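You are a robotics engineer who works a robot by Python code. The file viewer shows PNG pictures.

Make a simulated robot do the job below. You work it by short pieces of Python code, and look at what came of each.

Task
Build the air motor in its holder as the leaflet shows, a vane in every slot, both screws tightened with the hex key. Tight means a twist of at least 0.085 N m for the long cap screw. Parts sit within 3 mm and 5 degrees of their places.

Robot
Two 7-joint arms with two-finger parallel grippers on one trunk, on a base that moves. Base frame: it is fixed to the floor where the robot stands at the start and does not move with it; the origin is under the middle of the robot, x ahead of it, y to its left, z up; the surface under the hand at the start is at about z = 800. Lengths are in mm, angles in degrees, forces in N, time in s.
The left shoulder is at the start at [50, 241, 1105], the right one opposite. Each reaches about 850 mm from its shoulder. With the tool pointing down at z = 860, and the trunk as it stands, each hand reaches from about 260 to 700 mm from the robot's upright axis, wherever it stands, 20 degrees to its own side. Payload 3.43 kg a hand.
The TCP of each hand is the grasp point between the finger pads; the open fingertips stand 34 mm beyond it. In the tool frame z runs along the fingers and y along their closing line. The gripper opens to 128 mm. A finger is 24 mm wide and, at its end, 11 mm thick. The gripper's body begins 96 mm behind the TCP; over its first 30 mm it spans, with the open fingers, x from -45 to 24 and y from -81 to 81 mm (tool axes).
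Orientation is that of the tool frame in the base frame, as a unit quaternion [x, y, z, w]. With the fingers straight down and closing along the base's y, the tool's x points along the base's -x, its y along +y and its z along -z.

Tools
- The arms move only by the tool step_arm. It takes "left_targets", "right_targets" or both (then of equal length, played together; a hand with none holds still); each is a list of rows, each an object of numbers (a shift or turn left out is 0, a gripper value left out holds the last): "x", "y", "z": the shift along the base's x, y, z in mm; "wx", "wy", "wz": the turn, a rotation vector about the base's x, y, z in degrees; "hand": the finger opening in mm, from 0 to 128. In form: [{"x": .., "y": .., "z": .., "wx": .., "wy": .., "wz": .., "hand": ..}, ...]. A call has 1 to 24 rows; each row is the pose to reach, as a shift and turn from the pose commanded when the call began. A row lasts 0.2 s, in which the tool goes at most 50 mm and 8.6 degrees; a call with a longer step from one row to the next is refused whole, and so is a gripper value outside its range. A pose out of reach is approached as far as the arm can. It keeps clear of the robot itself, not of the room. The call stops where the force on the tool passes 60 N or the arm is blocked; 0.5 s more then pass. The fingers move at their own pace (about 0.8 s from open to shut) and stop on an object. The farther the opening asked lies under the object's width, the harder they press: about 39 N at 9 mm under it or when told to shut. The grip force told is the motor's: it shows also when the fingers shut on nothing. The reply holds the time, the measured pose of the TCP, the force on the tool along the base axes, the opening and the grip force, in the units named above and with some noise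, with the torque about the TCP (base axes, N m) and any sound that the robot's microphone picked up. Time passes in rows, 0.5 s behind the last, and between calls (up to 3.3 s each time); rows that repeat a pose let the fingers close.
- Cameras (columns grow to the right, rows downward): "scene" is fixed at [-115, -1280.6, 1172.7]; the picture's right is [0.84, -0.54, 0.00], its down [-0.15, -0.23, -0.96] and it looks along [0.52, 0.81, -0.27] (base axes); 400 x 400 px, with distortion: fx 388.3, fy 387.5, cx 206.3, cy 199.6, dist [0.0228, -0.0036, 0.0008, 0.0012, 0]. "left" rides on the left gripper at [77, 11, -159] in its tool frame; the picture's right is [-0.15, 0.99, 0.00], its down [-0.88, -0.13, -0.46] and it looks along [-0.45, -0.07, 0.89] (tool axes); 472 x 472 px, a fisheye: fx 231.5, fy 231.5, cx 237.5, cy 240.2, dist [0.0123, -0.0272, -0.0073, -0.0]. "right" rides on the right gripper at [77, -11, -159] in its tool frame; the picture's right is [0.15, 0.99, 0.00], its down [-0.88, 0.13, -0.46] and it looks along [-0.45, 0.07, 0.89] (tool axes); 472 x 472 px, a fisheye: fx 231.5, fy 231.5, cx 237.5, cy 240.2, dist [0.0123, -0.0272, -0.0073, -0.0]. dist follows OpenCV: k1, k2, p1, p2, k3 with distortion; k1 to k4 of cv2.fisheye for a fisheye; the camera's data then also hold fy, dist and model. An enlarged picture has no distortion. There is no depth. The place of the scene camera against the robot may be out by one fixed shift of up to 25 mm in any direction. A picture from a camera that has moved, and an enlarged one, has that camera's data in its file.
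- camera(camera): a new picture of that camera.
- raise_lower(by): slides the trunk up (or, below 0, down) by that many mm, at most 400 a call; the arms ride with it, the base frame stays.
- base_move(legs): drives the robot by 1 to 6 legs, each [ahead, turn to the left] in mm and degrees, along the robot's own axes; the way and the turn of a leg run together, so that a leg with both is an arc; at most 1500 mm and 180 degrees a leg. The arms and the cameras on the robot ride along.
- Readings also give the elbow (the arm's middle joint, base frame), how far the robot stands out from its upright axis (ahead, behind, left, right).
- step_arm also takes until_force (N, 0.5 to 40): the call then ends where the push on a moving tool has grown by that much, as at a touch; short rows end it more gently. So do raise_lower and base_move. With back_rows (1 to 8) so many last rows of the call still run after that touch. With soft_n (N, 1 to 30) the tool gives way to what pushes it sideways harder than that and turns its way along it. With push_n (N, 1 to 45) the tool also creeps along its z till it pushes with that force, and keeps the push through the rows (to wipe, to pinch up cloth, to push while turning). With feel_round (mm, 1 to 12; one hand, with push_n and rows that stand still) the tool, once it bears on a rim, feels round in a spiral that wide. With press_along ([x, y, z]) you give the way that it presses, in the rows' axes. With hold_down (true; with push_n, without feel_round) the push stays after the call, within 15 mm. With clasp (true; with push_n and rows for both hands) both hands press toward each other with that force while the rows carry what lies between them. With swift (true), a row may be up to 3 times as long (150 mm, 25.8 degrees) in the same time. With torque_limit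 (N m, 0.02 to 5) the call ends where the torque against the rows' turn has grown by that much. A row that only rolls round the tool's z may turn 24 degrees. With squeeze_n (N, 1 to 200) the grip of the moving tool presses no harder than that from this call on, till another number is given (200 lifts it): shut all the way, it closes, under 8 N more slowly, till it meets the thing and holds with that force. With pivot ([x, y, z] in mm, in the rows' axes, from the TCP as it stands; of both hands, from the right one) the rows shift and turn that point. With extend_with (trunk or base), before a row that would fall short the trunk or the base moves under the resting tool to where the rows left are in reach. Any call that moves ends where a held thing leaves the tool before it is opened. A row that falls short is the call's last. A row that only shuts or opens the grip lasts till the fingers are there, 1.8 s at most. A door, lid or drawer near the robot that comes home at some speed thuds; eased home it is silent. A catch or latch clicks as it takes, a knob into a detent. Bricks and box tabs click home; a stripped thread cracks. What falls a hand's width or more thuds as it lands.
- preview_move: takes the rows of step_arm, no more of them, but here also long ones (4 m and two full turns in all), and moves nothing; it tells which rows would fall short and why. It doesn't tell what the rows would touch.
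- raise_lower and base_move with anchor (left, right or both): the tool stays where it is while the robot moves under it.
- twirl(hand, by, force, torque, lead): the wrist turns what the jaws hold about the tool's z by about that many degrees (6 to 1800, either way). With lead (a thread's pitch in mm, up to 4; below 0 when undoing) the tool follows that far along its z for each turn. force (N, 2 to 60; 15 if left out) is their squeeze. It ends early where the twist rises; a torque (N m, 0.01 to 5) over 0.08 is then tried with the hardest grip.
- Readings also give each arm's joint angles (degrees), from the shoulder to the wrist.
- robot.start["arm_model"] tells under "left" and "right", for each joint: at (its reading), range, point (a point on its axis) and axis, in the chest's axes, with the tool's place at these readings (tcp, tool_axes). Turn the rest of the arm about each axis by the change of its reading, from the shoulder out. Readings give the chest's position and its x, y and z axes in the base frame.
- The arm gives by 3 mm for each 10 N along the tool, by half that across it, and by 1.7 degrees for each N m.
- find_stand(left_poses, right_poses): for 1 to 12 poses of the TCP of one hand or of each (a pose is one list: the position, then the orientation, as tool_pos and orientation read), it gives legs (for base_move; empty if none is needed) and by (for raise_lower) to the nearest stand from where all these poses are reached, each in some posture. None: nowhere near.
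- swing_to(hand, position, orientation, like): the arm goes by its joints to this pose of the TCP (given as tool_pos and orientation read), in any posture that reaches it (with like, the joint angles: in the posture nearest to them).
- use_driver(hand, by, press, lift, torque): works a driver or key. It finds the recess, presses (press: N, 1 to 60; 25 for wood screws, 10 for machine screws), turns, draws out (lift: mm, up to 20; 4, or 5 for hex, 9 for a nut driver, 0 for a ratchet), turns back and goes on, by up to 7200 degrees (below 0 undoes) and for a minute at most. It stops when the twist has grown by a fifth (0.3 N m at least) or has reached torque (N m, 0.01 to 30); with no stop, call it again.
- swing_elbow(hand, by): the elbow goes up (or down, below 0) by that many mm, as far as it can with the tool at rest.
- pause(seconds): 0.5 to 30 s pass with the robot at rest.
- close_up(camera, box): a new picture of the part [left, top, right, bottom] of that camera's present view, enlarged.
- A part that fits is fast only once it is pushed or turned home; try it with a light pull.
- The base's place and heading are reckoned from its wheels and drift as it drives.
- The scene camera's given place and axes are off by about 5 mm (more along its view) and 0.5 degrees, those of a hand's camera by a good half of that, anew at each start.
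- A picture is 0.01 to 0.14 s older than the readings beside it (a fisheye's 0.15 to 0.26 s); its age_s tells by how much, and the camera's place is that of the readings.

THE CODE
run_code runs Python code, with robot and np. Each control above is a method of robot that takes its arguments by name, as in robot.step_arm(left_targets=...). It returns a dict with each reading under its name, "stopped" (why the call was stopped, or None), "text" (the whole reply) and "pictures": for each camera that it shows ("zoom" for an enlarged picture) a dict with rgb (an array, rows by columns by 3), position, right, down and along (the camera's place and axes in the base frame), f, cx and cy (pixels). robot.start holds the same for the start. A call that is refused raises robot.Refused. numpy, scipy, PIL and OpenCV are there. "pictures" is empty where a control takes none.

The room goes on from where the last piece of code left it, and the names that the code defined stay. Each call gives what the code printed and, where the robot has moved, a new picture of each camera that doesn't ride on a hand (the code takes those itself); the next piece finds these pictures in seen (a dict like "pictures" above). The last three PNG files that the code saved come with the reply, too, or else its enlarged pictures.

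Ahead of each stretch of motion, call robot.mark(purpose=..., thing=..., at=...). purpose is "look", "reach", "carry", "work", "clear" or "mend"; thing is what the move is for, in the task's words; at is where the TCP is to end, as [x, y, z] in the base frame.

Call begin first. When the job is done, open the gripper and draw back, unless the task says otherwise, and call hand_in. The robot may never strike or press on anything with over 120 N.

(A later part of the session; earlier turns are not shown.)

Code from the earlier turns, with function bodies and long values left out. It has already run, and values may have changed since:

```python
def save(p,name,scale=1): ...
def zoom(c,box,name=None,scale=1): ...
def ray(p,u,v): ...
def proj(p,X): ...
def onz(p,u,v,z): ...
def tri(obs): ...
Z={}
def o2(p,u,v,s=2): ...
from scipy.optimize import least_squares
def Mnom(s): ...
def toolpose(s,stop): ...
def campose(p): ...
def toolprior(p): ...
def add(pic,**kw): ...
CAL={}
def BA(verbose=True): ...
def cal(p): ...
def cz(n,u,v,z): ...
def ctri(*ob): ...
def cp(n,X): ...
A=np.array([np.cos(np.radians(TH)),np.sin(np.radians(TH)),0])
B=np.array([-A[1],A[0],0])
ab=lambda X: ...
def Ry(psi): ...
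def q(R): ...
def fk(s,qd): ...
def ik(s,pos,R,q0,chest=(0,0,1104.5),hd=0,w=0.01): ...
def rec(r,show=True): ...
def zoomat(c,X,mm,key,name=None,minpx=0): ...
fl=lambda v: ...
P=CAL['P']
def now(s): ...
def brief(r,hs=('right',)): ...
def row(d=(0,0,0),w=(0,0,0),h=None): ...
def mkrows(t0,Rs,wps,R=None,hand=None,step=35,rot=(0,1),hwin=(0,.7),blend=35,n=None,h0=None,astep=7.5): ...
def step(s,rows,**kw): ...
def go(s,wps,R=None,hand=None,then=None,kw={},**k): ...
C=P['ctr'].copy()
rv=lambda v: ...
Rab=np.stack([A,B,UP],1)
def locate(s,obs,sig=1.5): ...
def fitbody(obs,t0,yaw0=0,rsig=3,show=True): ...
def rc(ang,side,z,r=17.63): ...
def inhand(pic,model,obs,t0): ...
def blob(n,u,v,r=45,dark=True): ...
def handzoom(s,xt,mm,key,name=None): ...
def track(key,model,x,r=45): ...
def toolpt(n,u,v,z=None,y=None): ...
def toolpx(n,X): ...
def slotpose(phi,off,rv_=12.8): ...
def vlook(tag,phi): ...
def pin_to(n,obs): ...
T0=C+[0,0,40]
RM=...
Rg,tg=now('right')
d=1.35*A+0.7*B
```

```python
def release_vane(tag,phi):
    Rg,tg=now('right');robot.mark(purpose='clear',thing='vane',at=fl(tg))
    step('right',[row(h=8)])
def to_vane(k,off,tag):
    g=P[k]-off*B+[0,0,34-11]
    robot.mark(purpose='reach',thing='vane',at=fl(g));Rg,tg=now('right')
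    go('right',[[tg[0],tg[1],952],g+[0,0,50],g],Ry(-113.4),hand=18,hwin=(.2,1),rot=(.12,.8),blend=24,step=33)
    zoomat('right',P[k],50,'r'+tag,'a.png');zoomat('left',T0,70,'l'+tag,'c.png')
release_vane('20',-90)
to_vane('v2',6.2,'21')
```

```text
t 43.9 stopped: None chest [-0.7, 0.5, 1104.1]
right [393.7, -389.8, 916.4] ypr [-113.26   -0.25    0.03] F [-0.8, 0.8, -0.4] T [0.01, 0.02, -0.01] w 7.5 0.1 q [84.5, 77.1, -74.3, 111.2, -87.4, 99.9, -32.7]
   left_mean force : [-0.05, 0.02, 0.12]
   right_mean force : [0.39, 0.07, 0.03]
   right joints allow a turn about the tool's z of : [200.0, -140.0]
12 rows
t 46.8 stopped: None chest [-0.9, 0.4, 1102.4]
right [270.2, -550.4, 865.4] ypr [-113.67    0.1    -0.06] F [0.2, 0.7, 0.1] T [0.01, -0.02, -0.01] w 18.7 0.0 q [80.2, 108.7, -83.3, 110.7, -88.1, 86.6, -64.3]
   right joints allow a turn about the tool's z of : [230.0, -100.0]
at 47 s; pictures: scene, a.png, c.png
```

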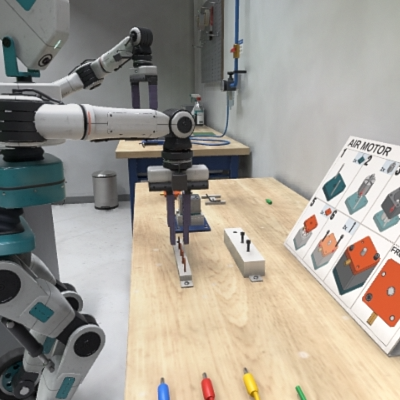

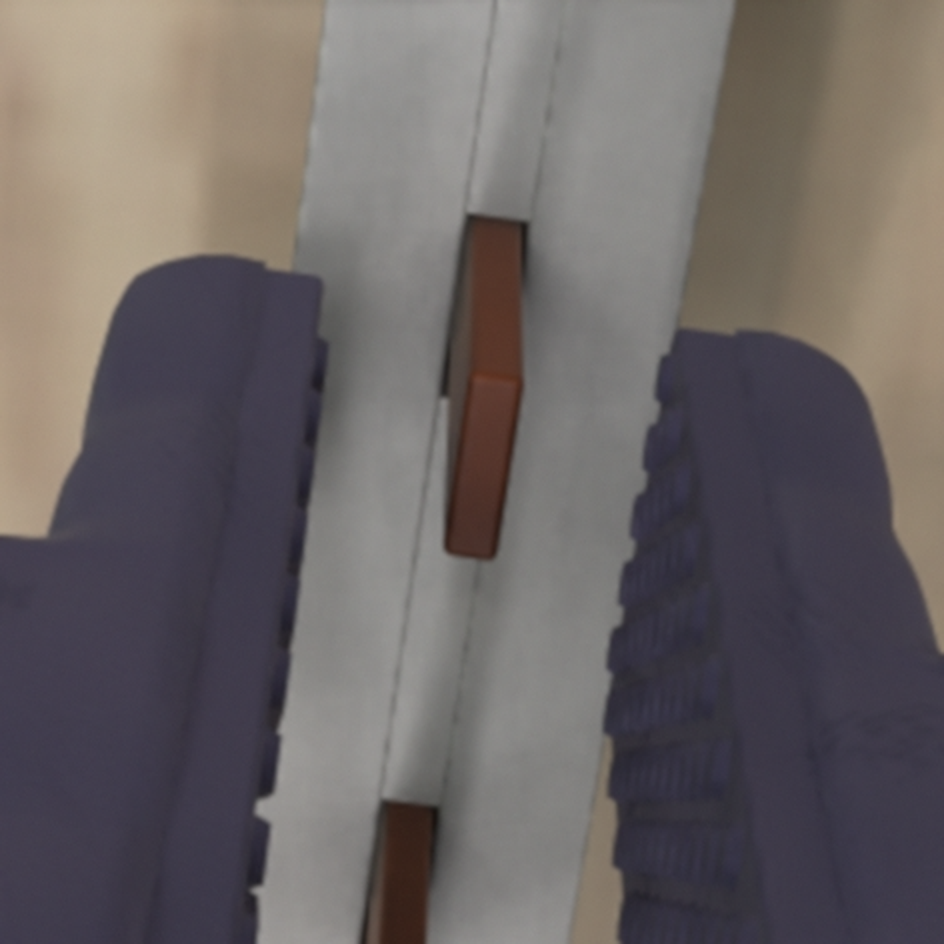

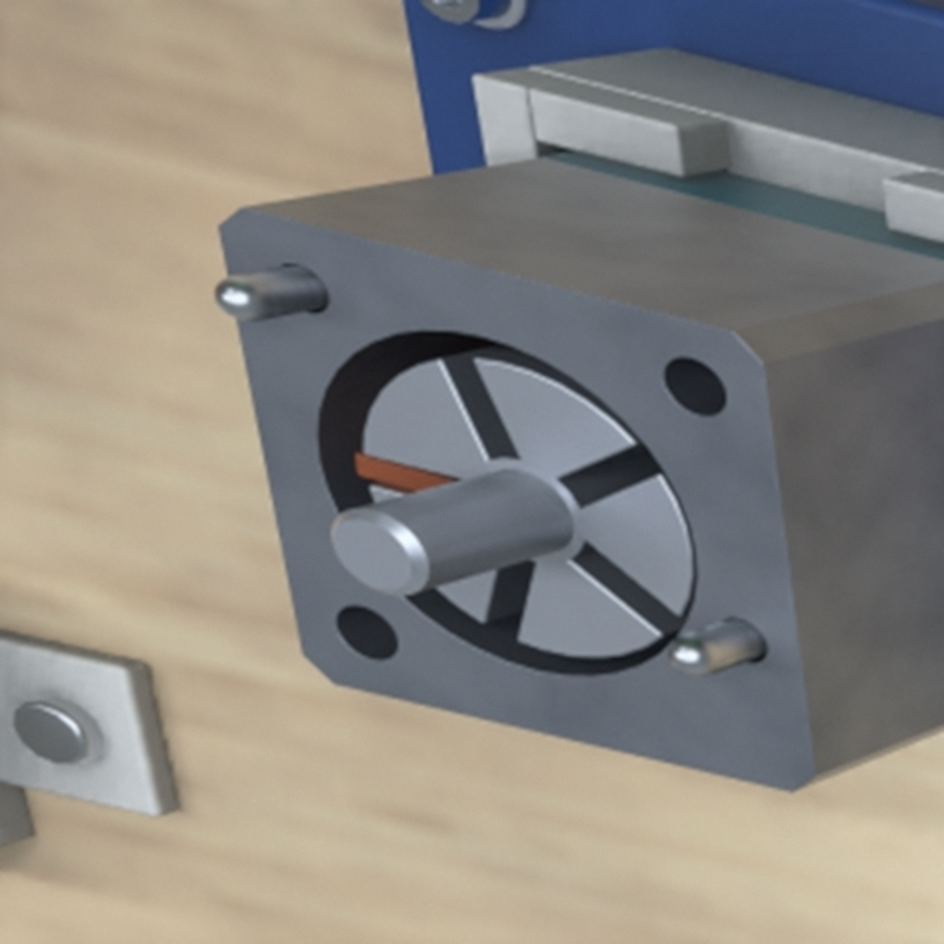

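```python
def grip_carry(tag,corners,off,phi,rv_=12.6):
    Rg,tg=now('right');m=np.mean([toolpt('r'+tag,*uv,tg[2]-843) for uv in corners],0);print('vane top in tool',m)
    e=Rg@[m[0]-off,m[1]+.2,0]
    step('right',([row(e)] if np.linalg.norm(e)>.4 else [])+[row(e if np.linalg.norm(e)>.4 else (0,0,0),h=0)])
    tp,psi=slotpose(phi,off,rv_);tp=tp+.25*A
    robot.mark(purpose='carry',thing='vane',at=fl([tp[0],tp[1],920]));Rg,tg=now('right')
    go('right',[tg+[0,0,75],[tp[0],tp[1],977],[tp[0],tp[1],948]],Ry(psi),blend=30,step=32,rot=(.18,.88))
grip_carry('21',[(472,373),(523,378),(496,559),(445,553)],6.2,-18)
vlook('23',-18)
```

```text
vane top in tool [ 6.06 -0.26 22.63]
t 47.3 stopped: None chest [-0.9, 0.4, 1102.4]
right [270.2, -550.5, 865.4] ypr [-113.67    0.1    -0.06] F [0.4, 0.0, 0.7] T [0.04, 0.03, 0.03] w 1.5 38.6 q [80.2, 108.7, -83.3, 110.7, -88.1, 86.6, -64.3]
   left_mean force : [-0.04, -0.02, -0.21]
   right_mean force : [-0.1, -0.17, -0.09]
   right joints allow a turn about the tool's z of : [230.0, -100.0]
19 rows
t 51.4 stopped: None chest [1.2, -0.6, 1104.0]
right [413.4, -386.7, 949.0] ypr [-41.11  -0.21  -0.08] F [0.0, 0.1, 0.0] T [0.0, -0.02, 0.02] w 1.6 39.2 q [84.2, 72.2, -68.2, 106.2, -87.2, 105.9, -104.8]
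   right joints allow a turn about the tool's z of : [270.0, -60.0]
at 51 s; pictures: scene, a.png, b.png, c.png
```

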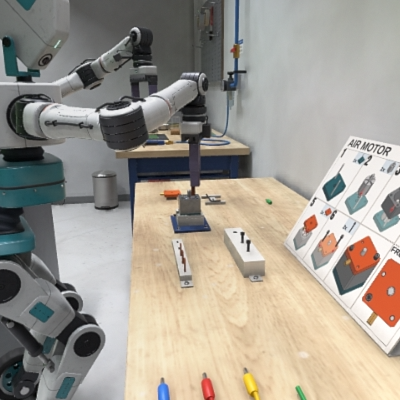

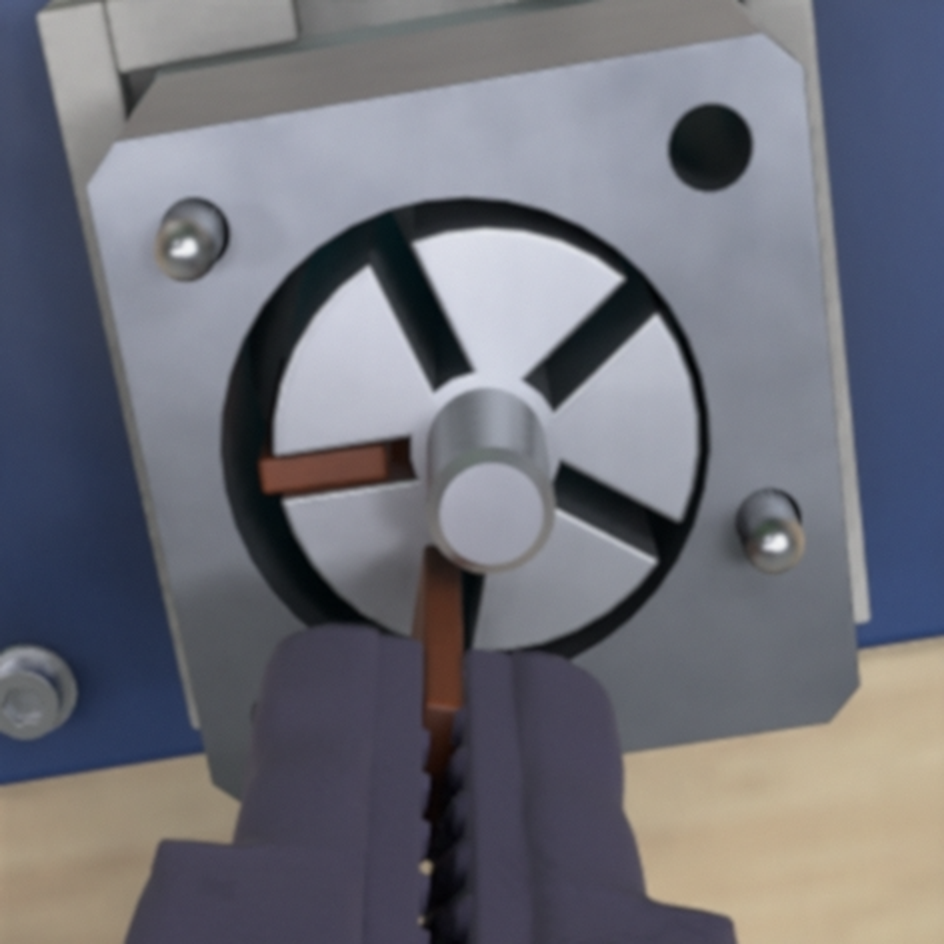

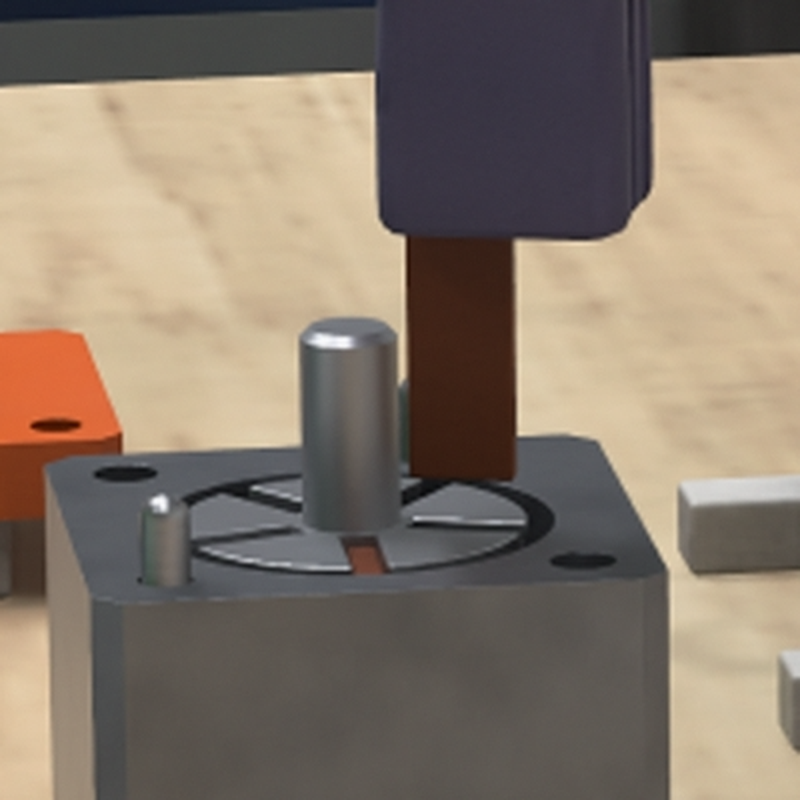

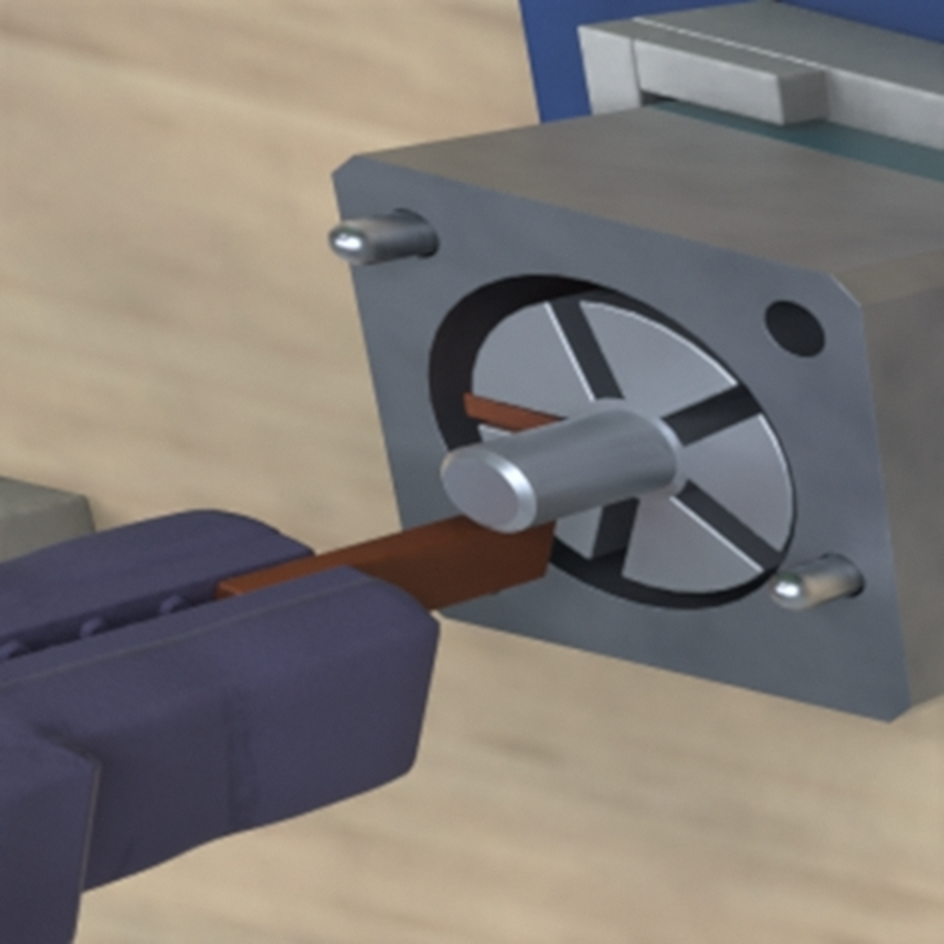

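```python
def slotfit(tag,RM,shaft,phi,extra=[]):
    n='r'+tag
    ob=[(n,T0+Rab@rc(a,s,-.1),*uv) for (a,s),uv in RM]+([(n,T0+[0,0,20.1],*shaft)] if shaft else [])
    Rt,tt=toolprior(Z[n]);Rm,tm=CAL['mount']['right'];tt=tt+[0,0,.8]
    def f(x):
        R=rv(x[3:])@Rt;t=tt+x[:3];Rc,tc=R@Rm,t+R@tm;r=[x[:3]/[2,2,.4],x[3:]/[.08,.08,2]]
        for n_,X,u,v in ob:
            qq=Rc.T@(X-tc);r.append(((qq[:2]/qq[2]*Z[n]['f']+[Z[n]['cx'],Z[n]['cy']])*2+.5-[u,v])/1.5)
        return np.concatenate(r)
    o=least_squares(f,np.zeros(6),loss='soft_l1');x=o.x;R=rv(x[3:])@Rt;t=tt+x[:3]
    CAL['tool'][('right',Z[n]['stop'])]=(R,t);CAL['cam'][('right',Z[n]['stop'])]=(R@Rm,t+R@tm)
    S=Rab@rv([0,0,phi]);print('fit',x,'res',o.fun[6:]*1.5)
    print('tcp in slot frame (radial, across, up)',S.T@(t-T0),'tool x',np.round(S.T@R[:,0],4).tolist(),'z',np.round(S.T@R[:,2],4).tolist())
    return R,t,(lambda X:S.T@(X-T0)),S
Rg,tg,sl,S=slotfit('23',[((-162,1),(369,265)),((-162,-1),(411,243)),((126,1),(626,279)),((126,-1),(658,314)),((54,1),(683,524)),((54,-1),(657,561)),((-18,1),(474,650)),((-90,1),(283,501)),((-90,-1),(274,457))],(491,515),-18)
print('inner corner by hand cam',toolpt('r23',427,547,61.8),sl(tg+Rg@toolpt('r23',427,547,61.8)),'model centre',sl(tg+Rg@[6.06,-.2,61.8]))
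pin_to('s23',[('H1',(126,473)),('H2',(583,560))]);pin_to('l23',[('H1',blob('l23',795,328,42))])
for uv in [(410,476),(515,481)]: print('scene',sl(cz('s23',*uv,tg[2]-61.8)))
print('left',sl(cz('l23',546,574,tg[2]-61.8)),sl(cz('l23',620,575,T0[2])),sl(cz('l23',591,559,T0[2])),sl(ctri(('r23',427,547),('s23',410,476))[0]))
```

```text
fit [-0.13 -0.6  -0.84 -0.02 -0.01  0.7 ] res [-0.17  0.81  1.68  0.13 -1.82  0.11 -0.75  0.61 -2.72 -2.55  0.08  1.18  0.03  0.15  0.54  0.8   1.2  -1.59  0.61 -1.43]
tcp in slot frame (radial, across, up) [18.39 -2.43 66.98] tool x [-0.9999, -0.0154, -0.0032] z [0.0032, 0.0028, -1.0]
inner corner by hand cam [10.88 -1.35 61.8 ] [ 7.73 -3.78  5.14] model centre [12.53 -2.55  5.16]
s23 shift [3.13 0.49] rest [ 0.45 -1.05 -0.45  1.05]
l23 shift [10.25  8.81] rest [0. 0.]
scene [ 6.76 -2.81  5.18]
scene [17.73 -3.44  5.18]
left [18.32 -2.67  5.18] [17.52  1.43 -0.  ] [17.3  -1.94  0.  ] [ 7.28 -3.88  5.58]
at 51 s; pictures: none, as the robot has not moved
```

```python
def insert(S,dr,dt,dyaw,depth):
    d=S@[dr,dt,0];zs=[z for z in (1,2.5,4.5,7,10,14,19,24,28) if z<depth-1.5]+[depth]
    return step('right',[row(d+[0,0,-z],[0,0,dyaw]) for z in zs],until_force=3)
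r=insert(S,.2,2.6,-.8,30.5)
vlook('24',-18)
```

```text
t 53.1 stopped: stopped in row 6 (right hand): the force on the tool changed by as much as was asked; the commanded pose now lies on the row's line, as far along as the tool got chest [1.2, -0.6, 1103.9]
right [415.4, -383.6, 941.7] ypr [-41.84  -0.26   0.03] F [0.3, -0.2, 0.6] T [-0.02, 0.01, 0.01] w 1.6 39.0 q [83.5, 71.8, -68.4, 106.1, -87.8, 105.2, -104.0]
   right joints allow a turn about the tool's z of : [270.0, -60.0]
   stopped in row 6 (right hand) : the force on the tool changed by as much as was asked; the commanded pose now lies on the row's line, as far along as the tool got
at 53 s; pictures: scene, a.png, b.png, c.png
```

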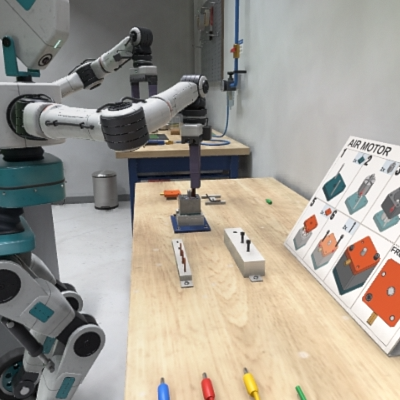

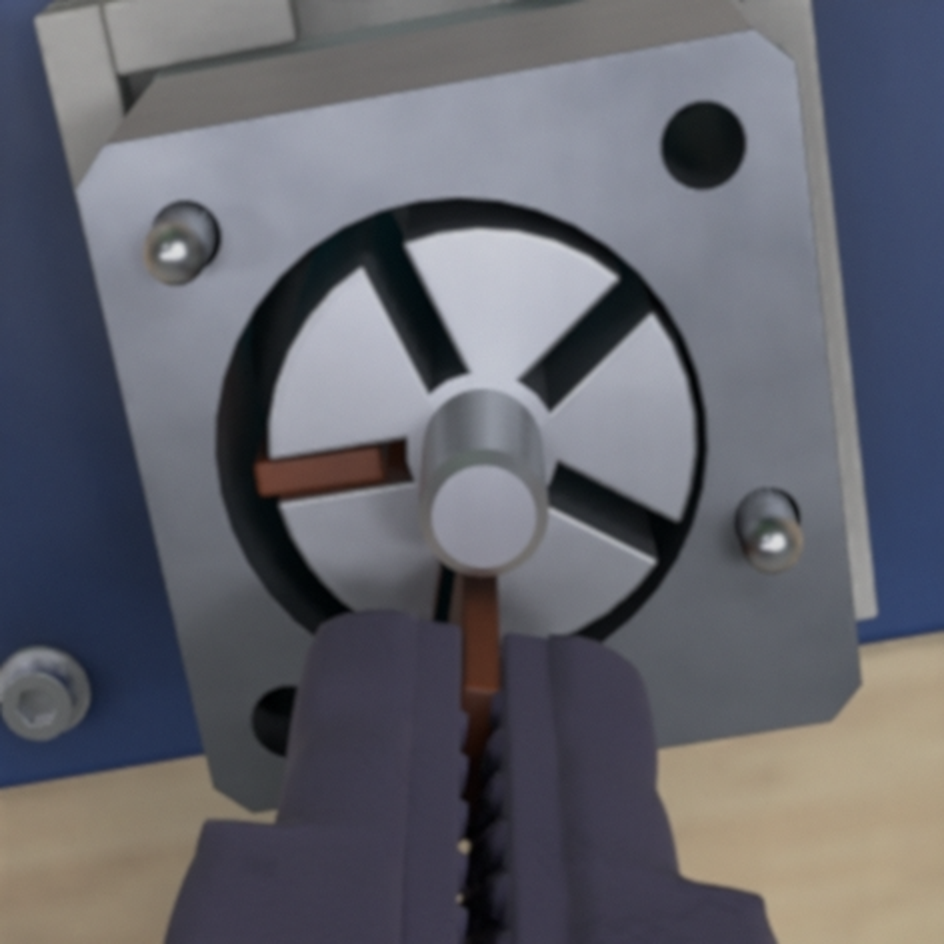

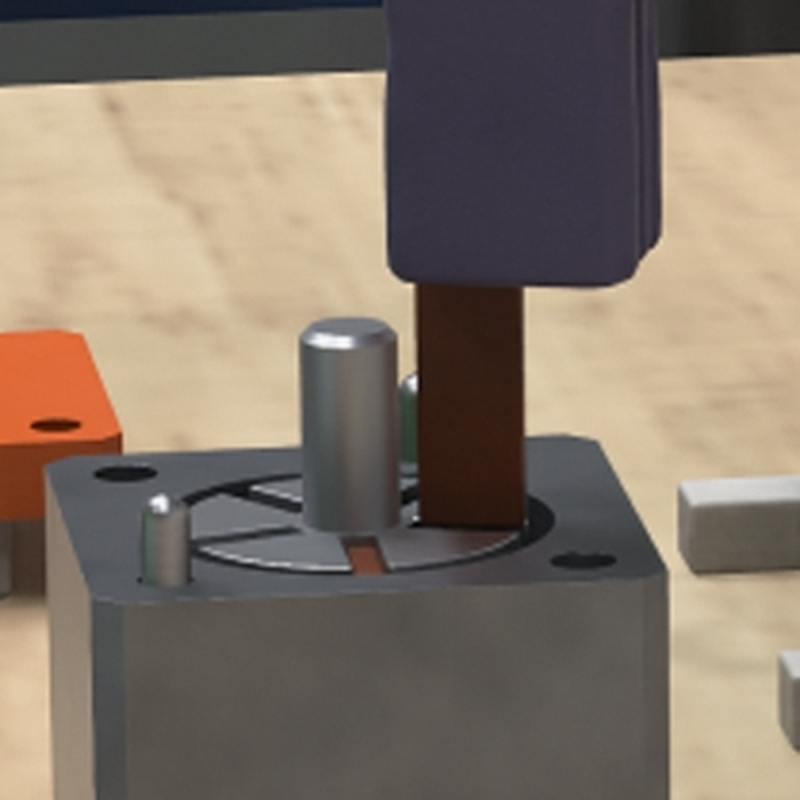

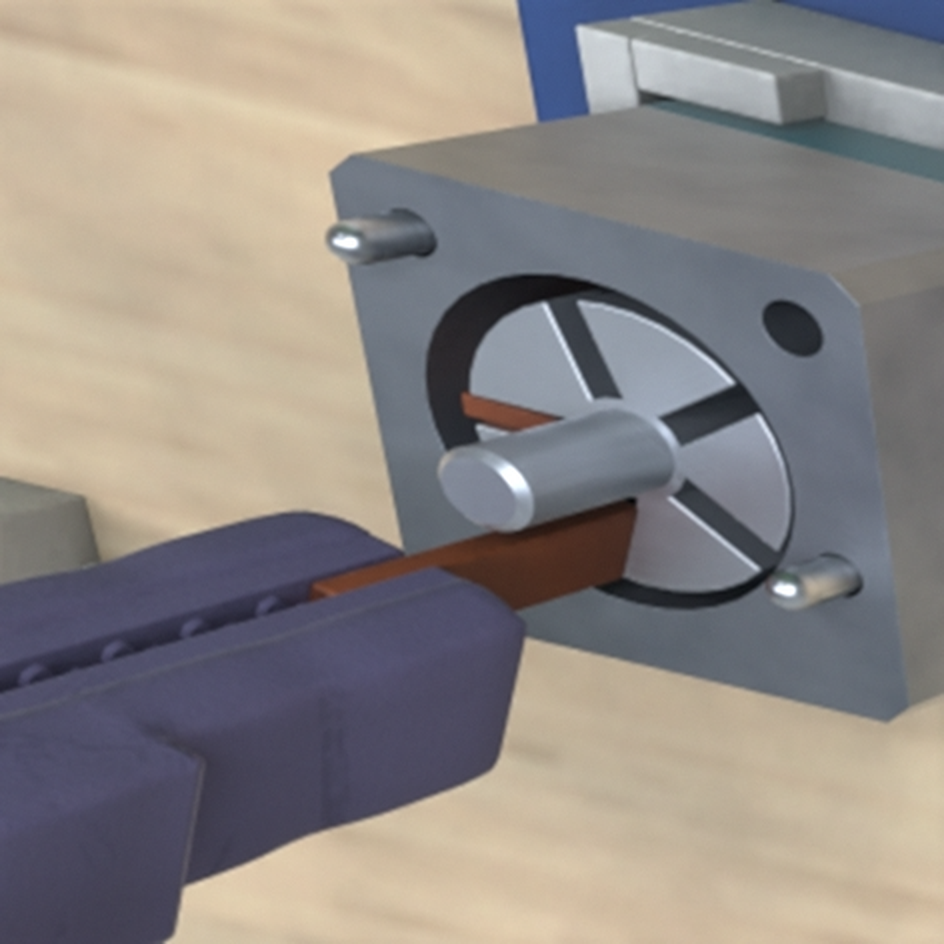

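```python
Rg,tg,sl,S=slotfit('24',[((-162,1),(362,267)),((-162,-1),(404,243)),((126,1),(619,277)),((126,-1),(653,313)),((54,1),(680,524)),((54,-1),(656,563)),((-90,1),(278,503)),((-90,-1),(269,458))],(484,517),-18)
print('model centre',sl(tg+Rg@[6.06,-.2,61.8]), 'slot edge',sl(cz('r24',437,590,T0[2])),'vane +side',sl(cz('r24',497,577,T0[2]+8)))
```

```text
fit [ 0.27  0.19 -1.68 -0.01 -0.01  0.94] res [-0.5  -0.44  1.34  0.48 -0.14  1.35 -0.38  0.85 -1.62 -2.52 -0.45 -0.52  1.06  1.12  0.99 -0.37 -0.18 -0.87]
tcp in slot frame (radial, across, up) [18.64  1.13 59.82] tool x [-1.0, -0.0093, -0.0034] z [0.0033, 0.0022, -1.0]
model centre [12.79  1.02 -2.  ] slot edge [12.63 -1.88  0.  ] vane +side [8.26 2.51 8.  ]
at 53 s; pictures: none, as the robot has not moved
```

```python
r=step('right',[row(S@[0,-.5,1.0],[0,0,-.3]),row(S@[0,-1.05,1.0],[0,0,-.5])])
vlook('25',-18)
```

```text
t 53.7 stopped: None chest [1.2, -0.6, 1104.0]
right [415.6, -384.2, 942.9] ypr [-42.31  -0.25   0.02] F [0.1, 0.2, 0.8] T [0.02, 0.0, 0.01] w 1.6 39.5 q [83.5, 71.9, -68.3, 106.1, -87.7, 105.3, -103.6]
   right joints allow a turn about the tool's z of : [270.0, -60.0]
at 54 s; pictures: scene, a.png, b.png, c.png
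```

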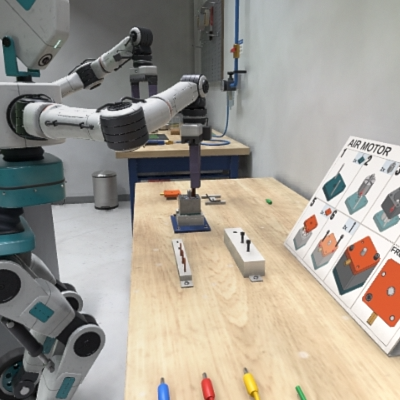

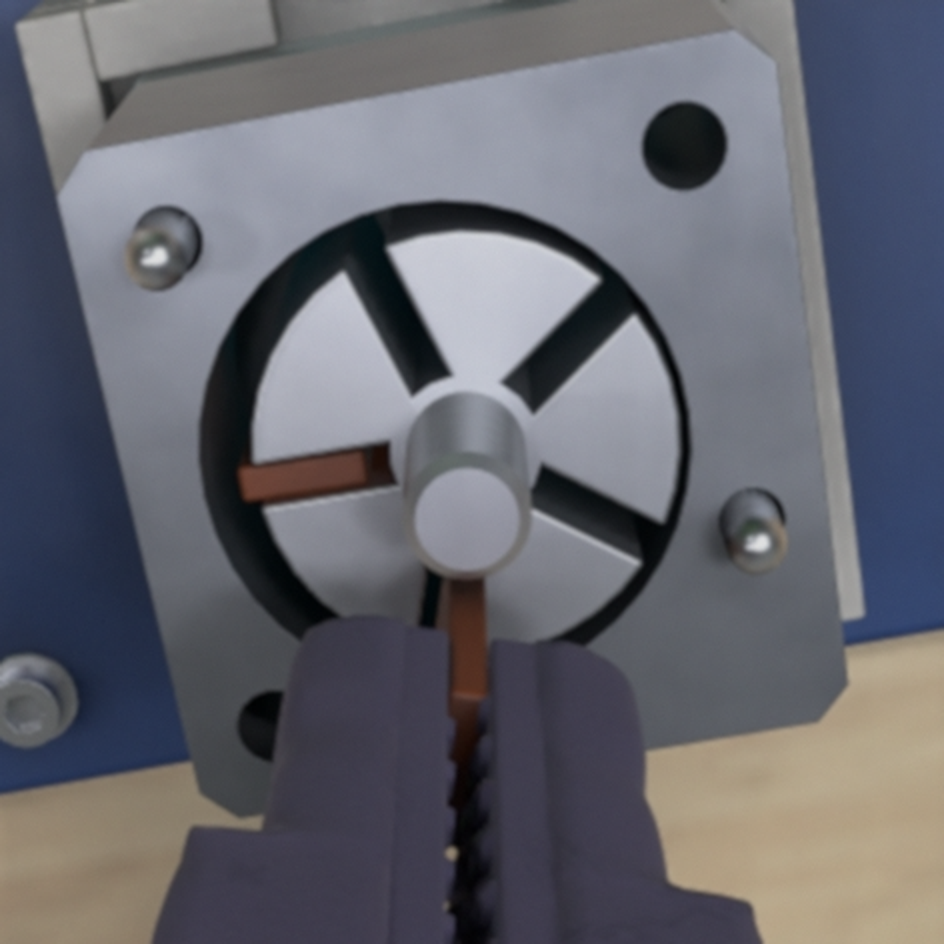

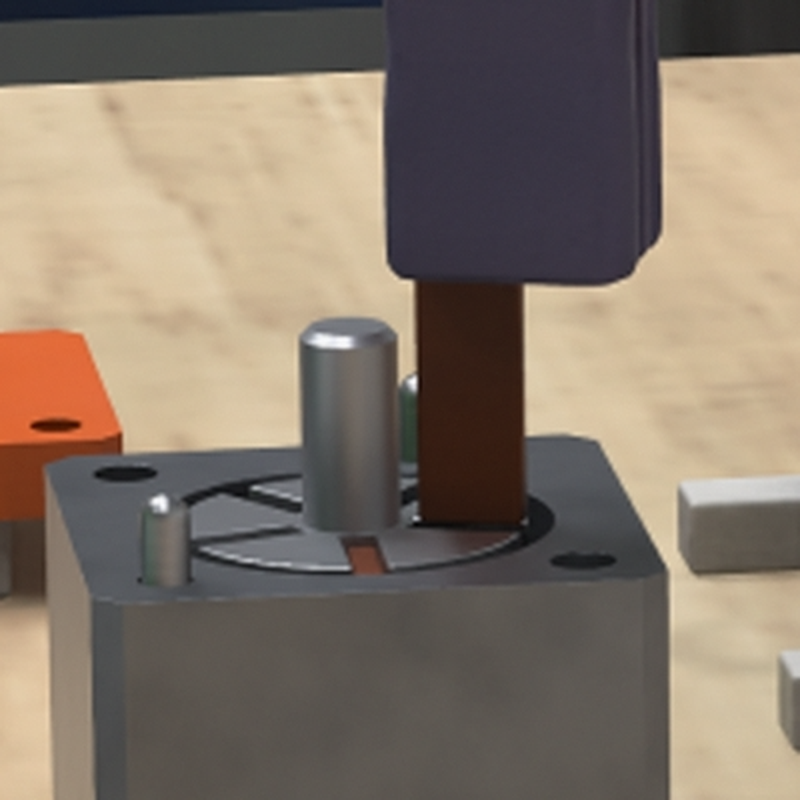

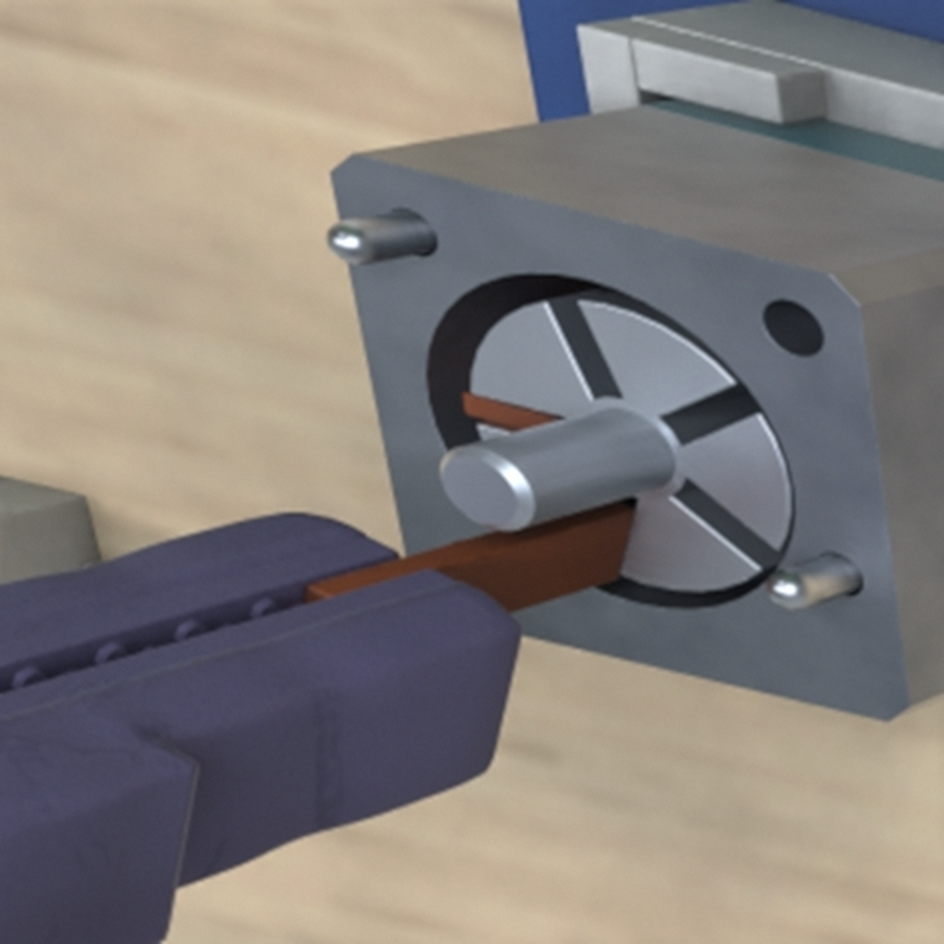

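```python
r=step('right',[row(S@[0,-1.2,.5])])
vlook('26',-18)
```

```text
t 54.2 stopped: None chest [1.2, -0.6, 1104.0]
right [415.5, -385.8, 942.7] ypr [-42.31  -0.25   0.02] F [-0.6, -0.3, 0.4] T [-0.01, 0.01, 0.0] w 1.6 39.8 q [83.5, 72.1, -68.3, 106.2, -87.7, 105.3, -103.7]
   right joints allow a turn about the tool's z of : [270.0, -60.0]
at 54 s; pictures: scene, a.png, b.png, c.png
```

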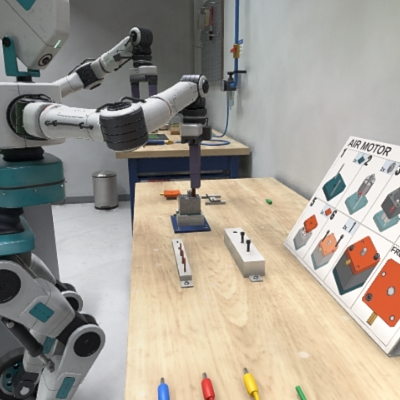

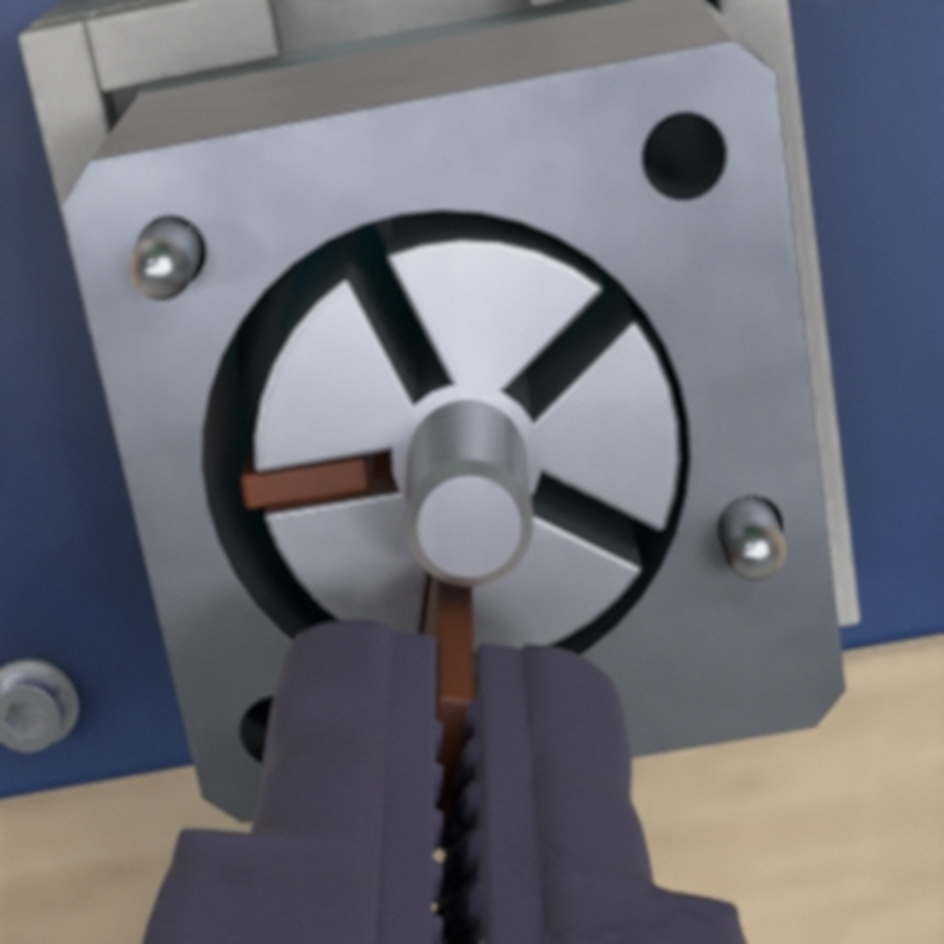

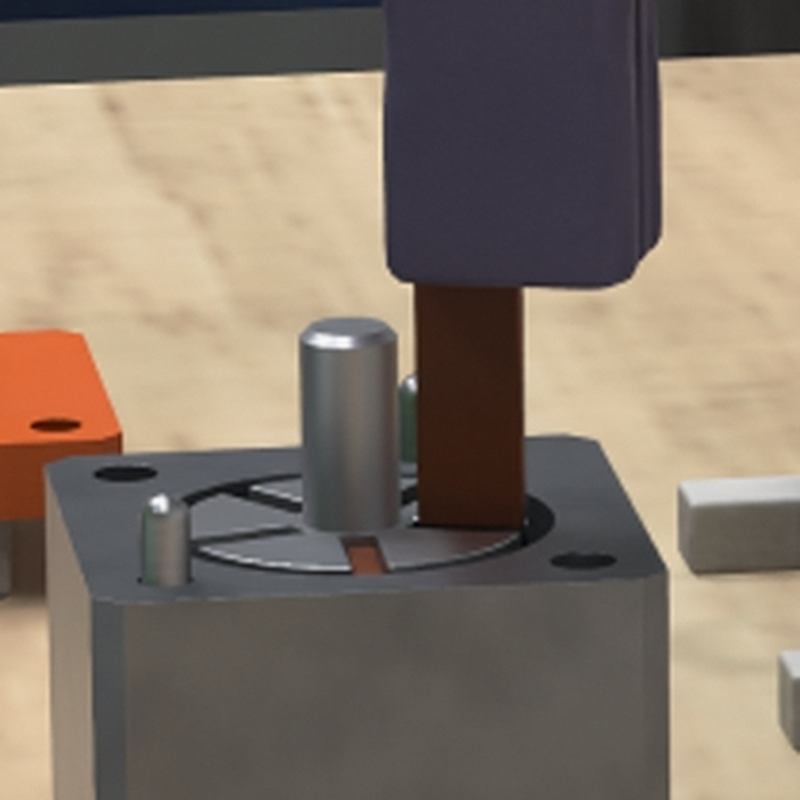

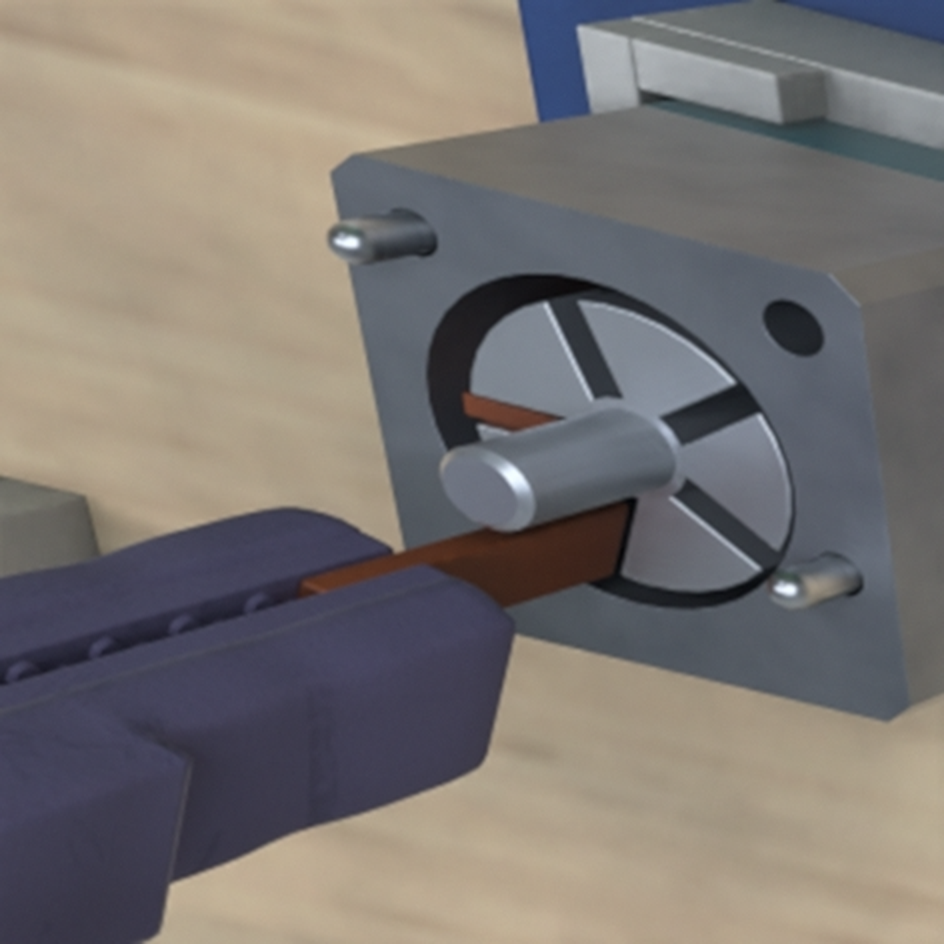

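```python
r=insert(S,0,0,0,25)
vlook('27',-18)
```

```text
t 56.6 stopped: stopped in row 8 (right hand): the force on the tool changed by as much as was asked; the commanded pose now lies on the row's line, as far along as the tool got chest [1.3, -0.6, 1104.0]
right [413.8, -383.6, 920.4] ypr [-42.31  -0.25   0.02] F [0.5, 1.1, -0.5] T [0.01, -0.02, -0.01] w 1.9 39.5 q [80.6, 73.0, -69.3, 107.3, -89.3, 101.7, -103.8]
   right joints allow a turn about the tool's z of : [270.0, -60.0]
   stopped in row 8 (right hand) : the force on the tool changed by as much as was asked; the commanded pose now lies on the row's line, as far along as the tool got
at 57 s; pictures: scene, a.png, b.png, c.png
```

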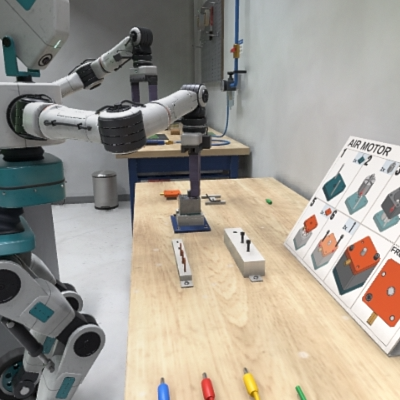

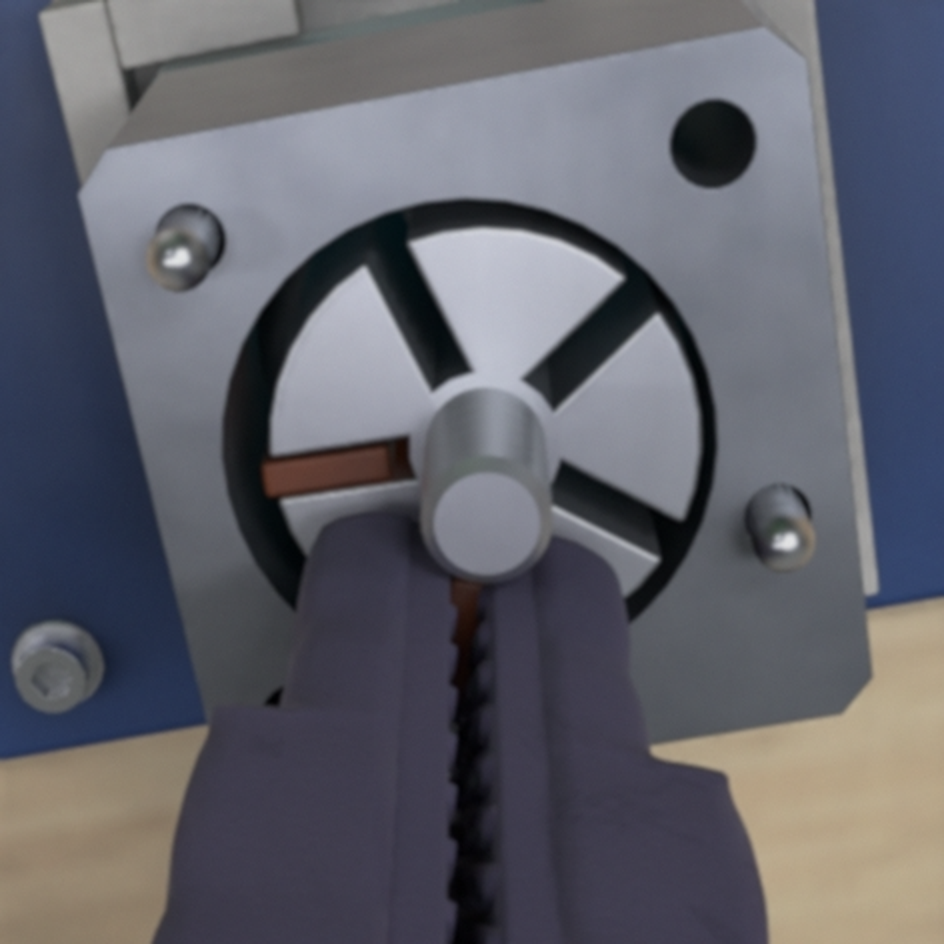

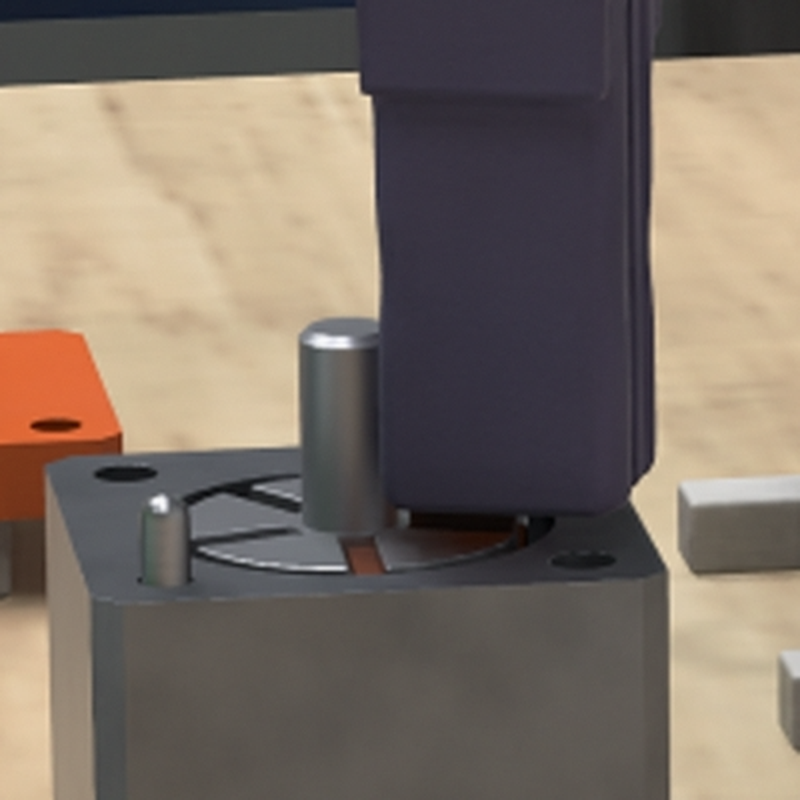

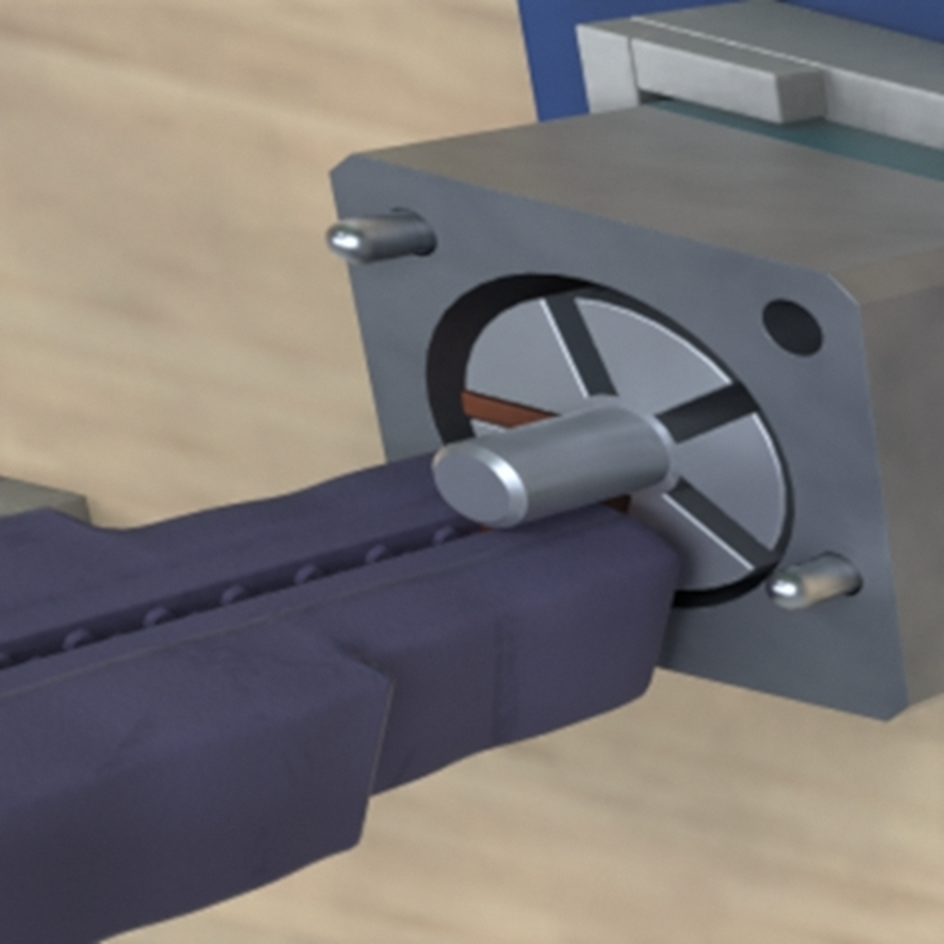

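```python
release_vane('28',-18)
def to_vane(k,off,tag,out):
    g=P[k]-off*B+[0,0,34-11]
    robot.mark(purpose='reach',thing='vane',at=fl(g));Rg,tg=now('right');w=tg+out;w[2]=958
    go('right',[w,g+[0,0,50],g],Ry(-113.4),hand=18,hwin=(.2,1),rot=(.12,.88),blend=22,step=36,astep=8.4)
    zoomat('right',P[k],50,'r'+tag,'a.png');zoomat('left',T0,70,'l'+tag,'c.png')
to_vane('v3',6.2,'29',S@[4,0,0])
```

```text
t 57.4 stopped: None chest [1.2, -0.6, 1104.0]
right [414.3, -386.8, 920.8] ypr [-42.31  -0.25   0.02] F [0.3, 0.1, -0.1] T [0.02, 0.0, -0.01] w 7.4 0.0 q [80.7, 73.0, -69.3, 107.0, -89.2, 101.9, -104.1]
   left_mean force : [-0.14, -0.04, -0.02]
   right_mean force : [0.57, 0.16, -0.24]
   right joints allow a turn about the tool's z of : [270.0, -60.0]
15 rows
t 60.7 stopped: None chest [1.2, -0.6, 1103.6]
right [254.4, -589.2, 865.6] ypr [-113.77    0.09    0.35] F [-0.7, -0.7, -0.2] T [0.0, 0.0, 0.01] w 18.8 0.0 q [75.6, 111.2, -81.0, 104.7, -85.8, 84.5, -72.5]
   right joints allow a turn about the tool's z of : [240.0, -100.0]
at 61 s; pictures: scene, a.png, c.png
```

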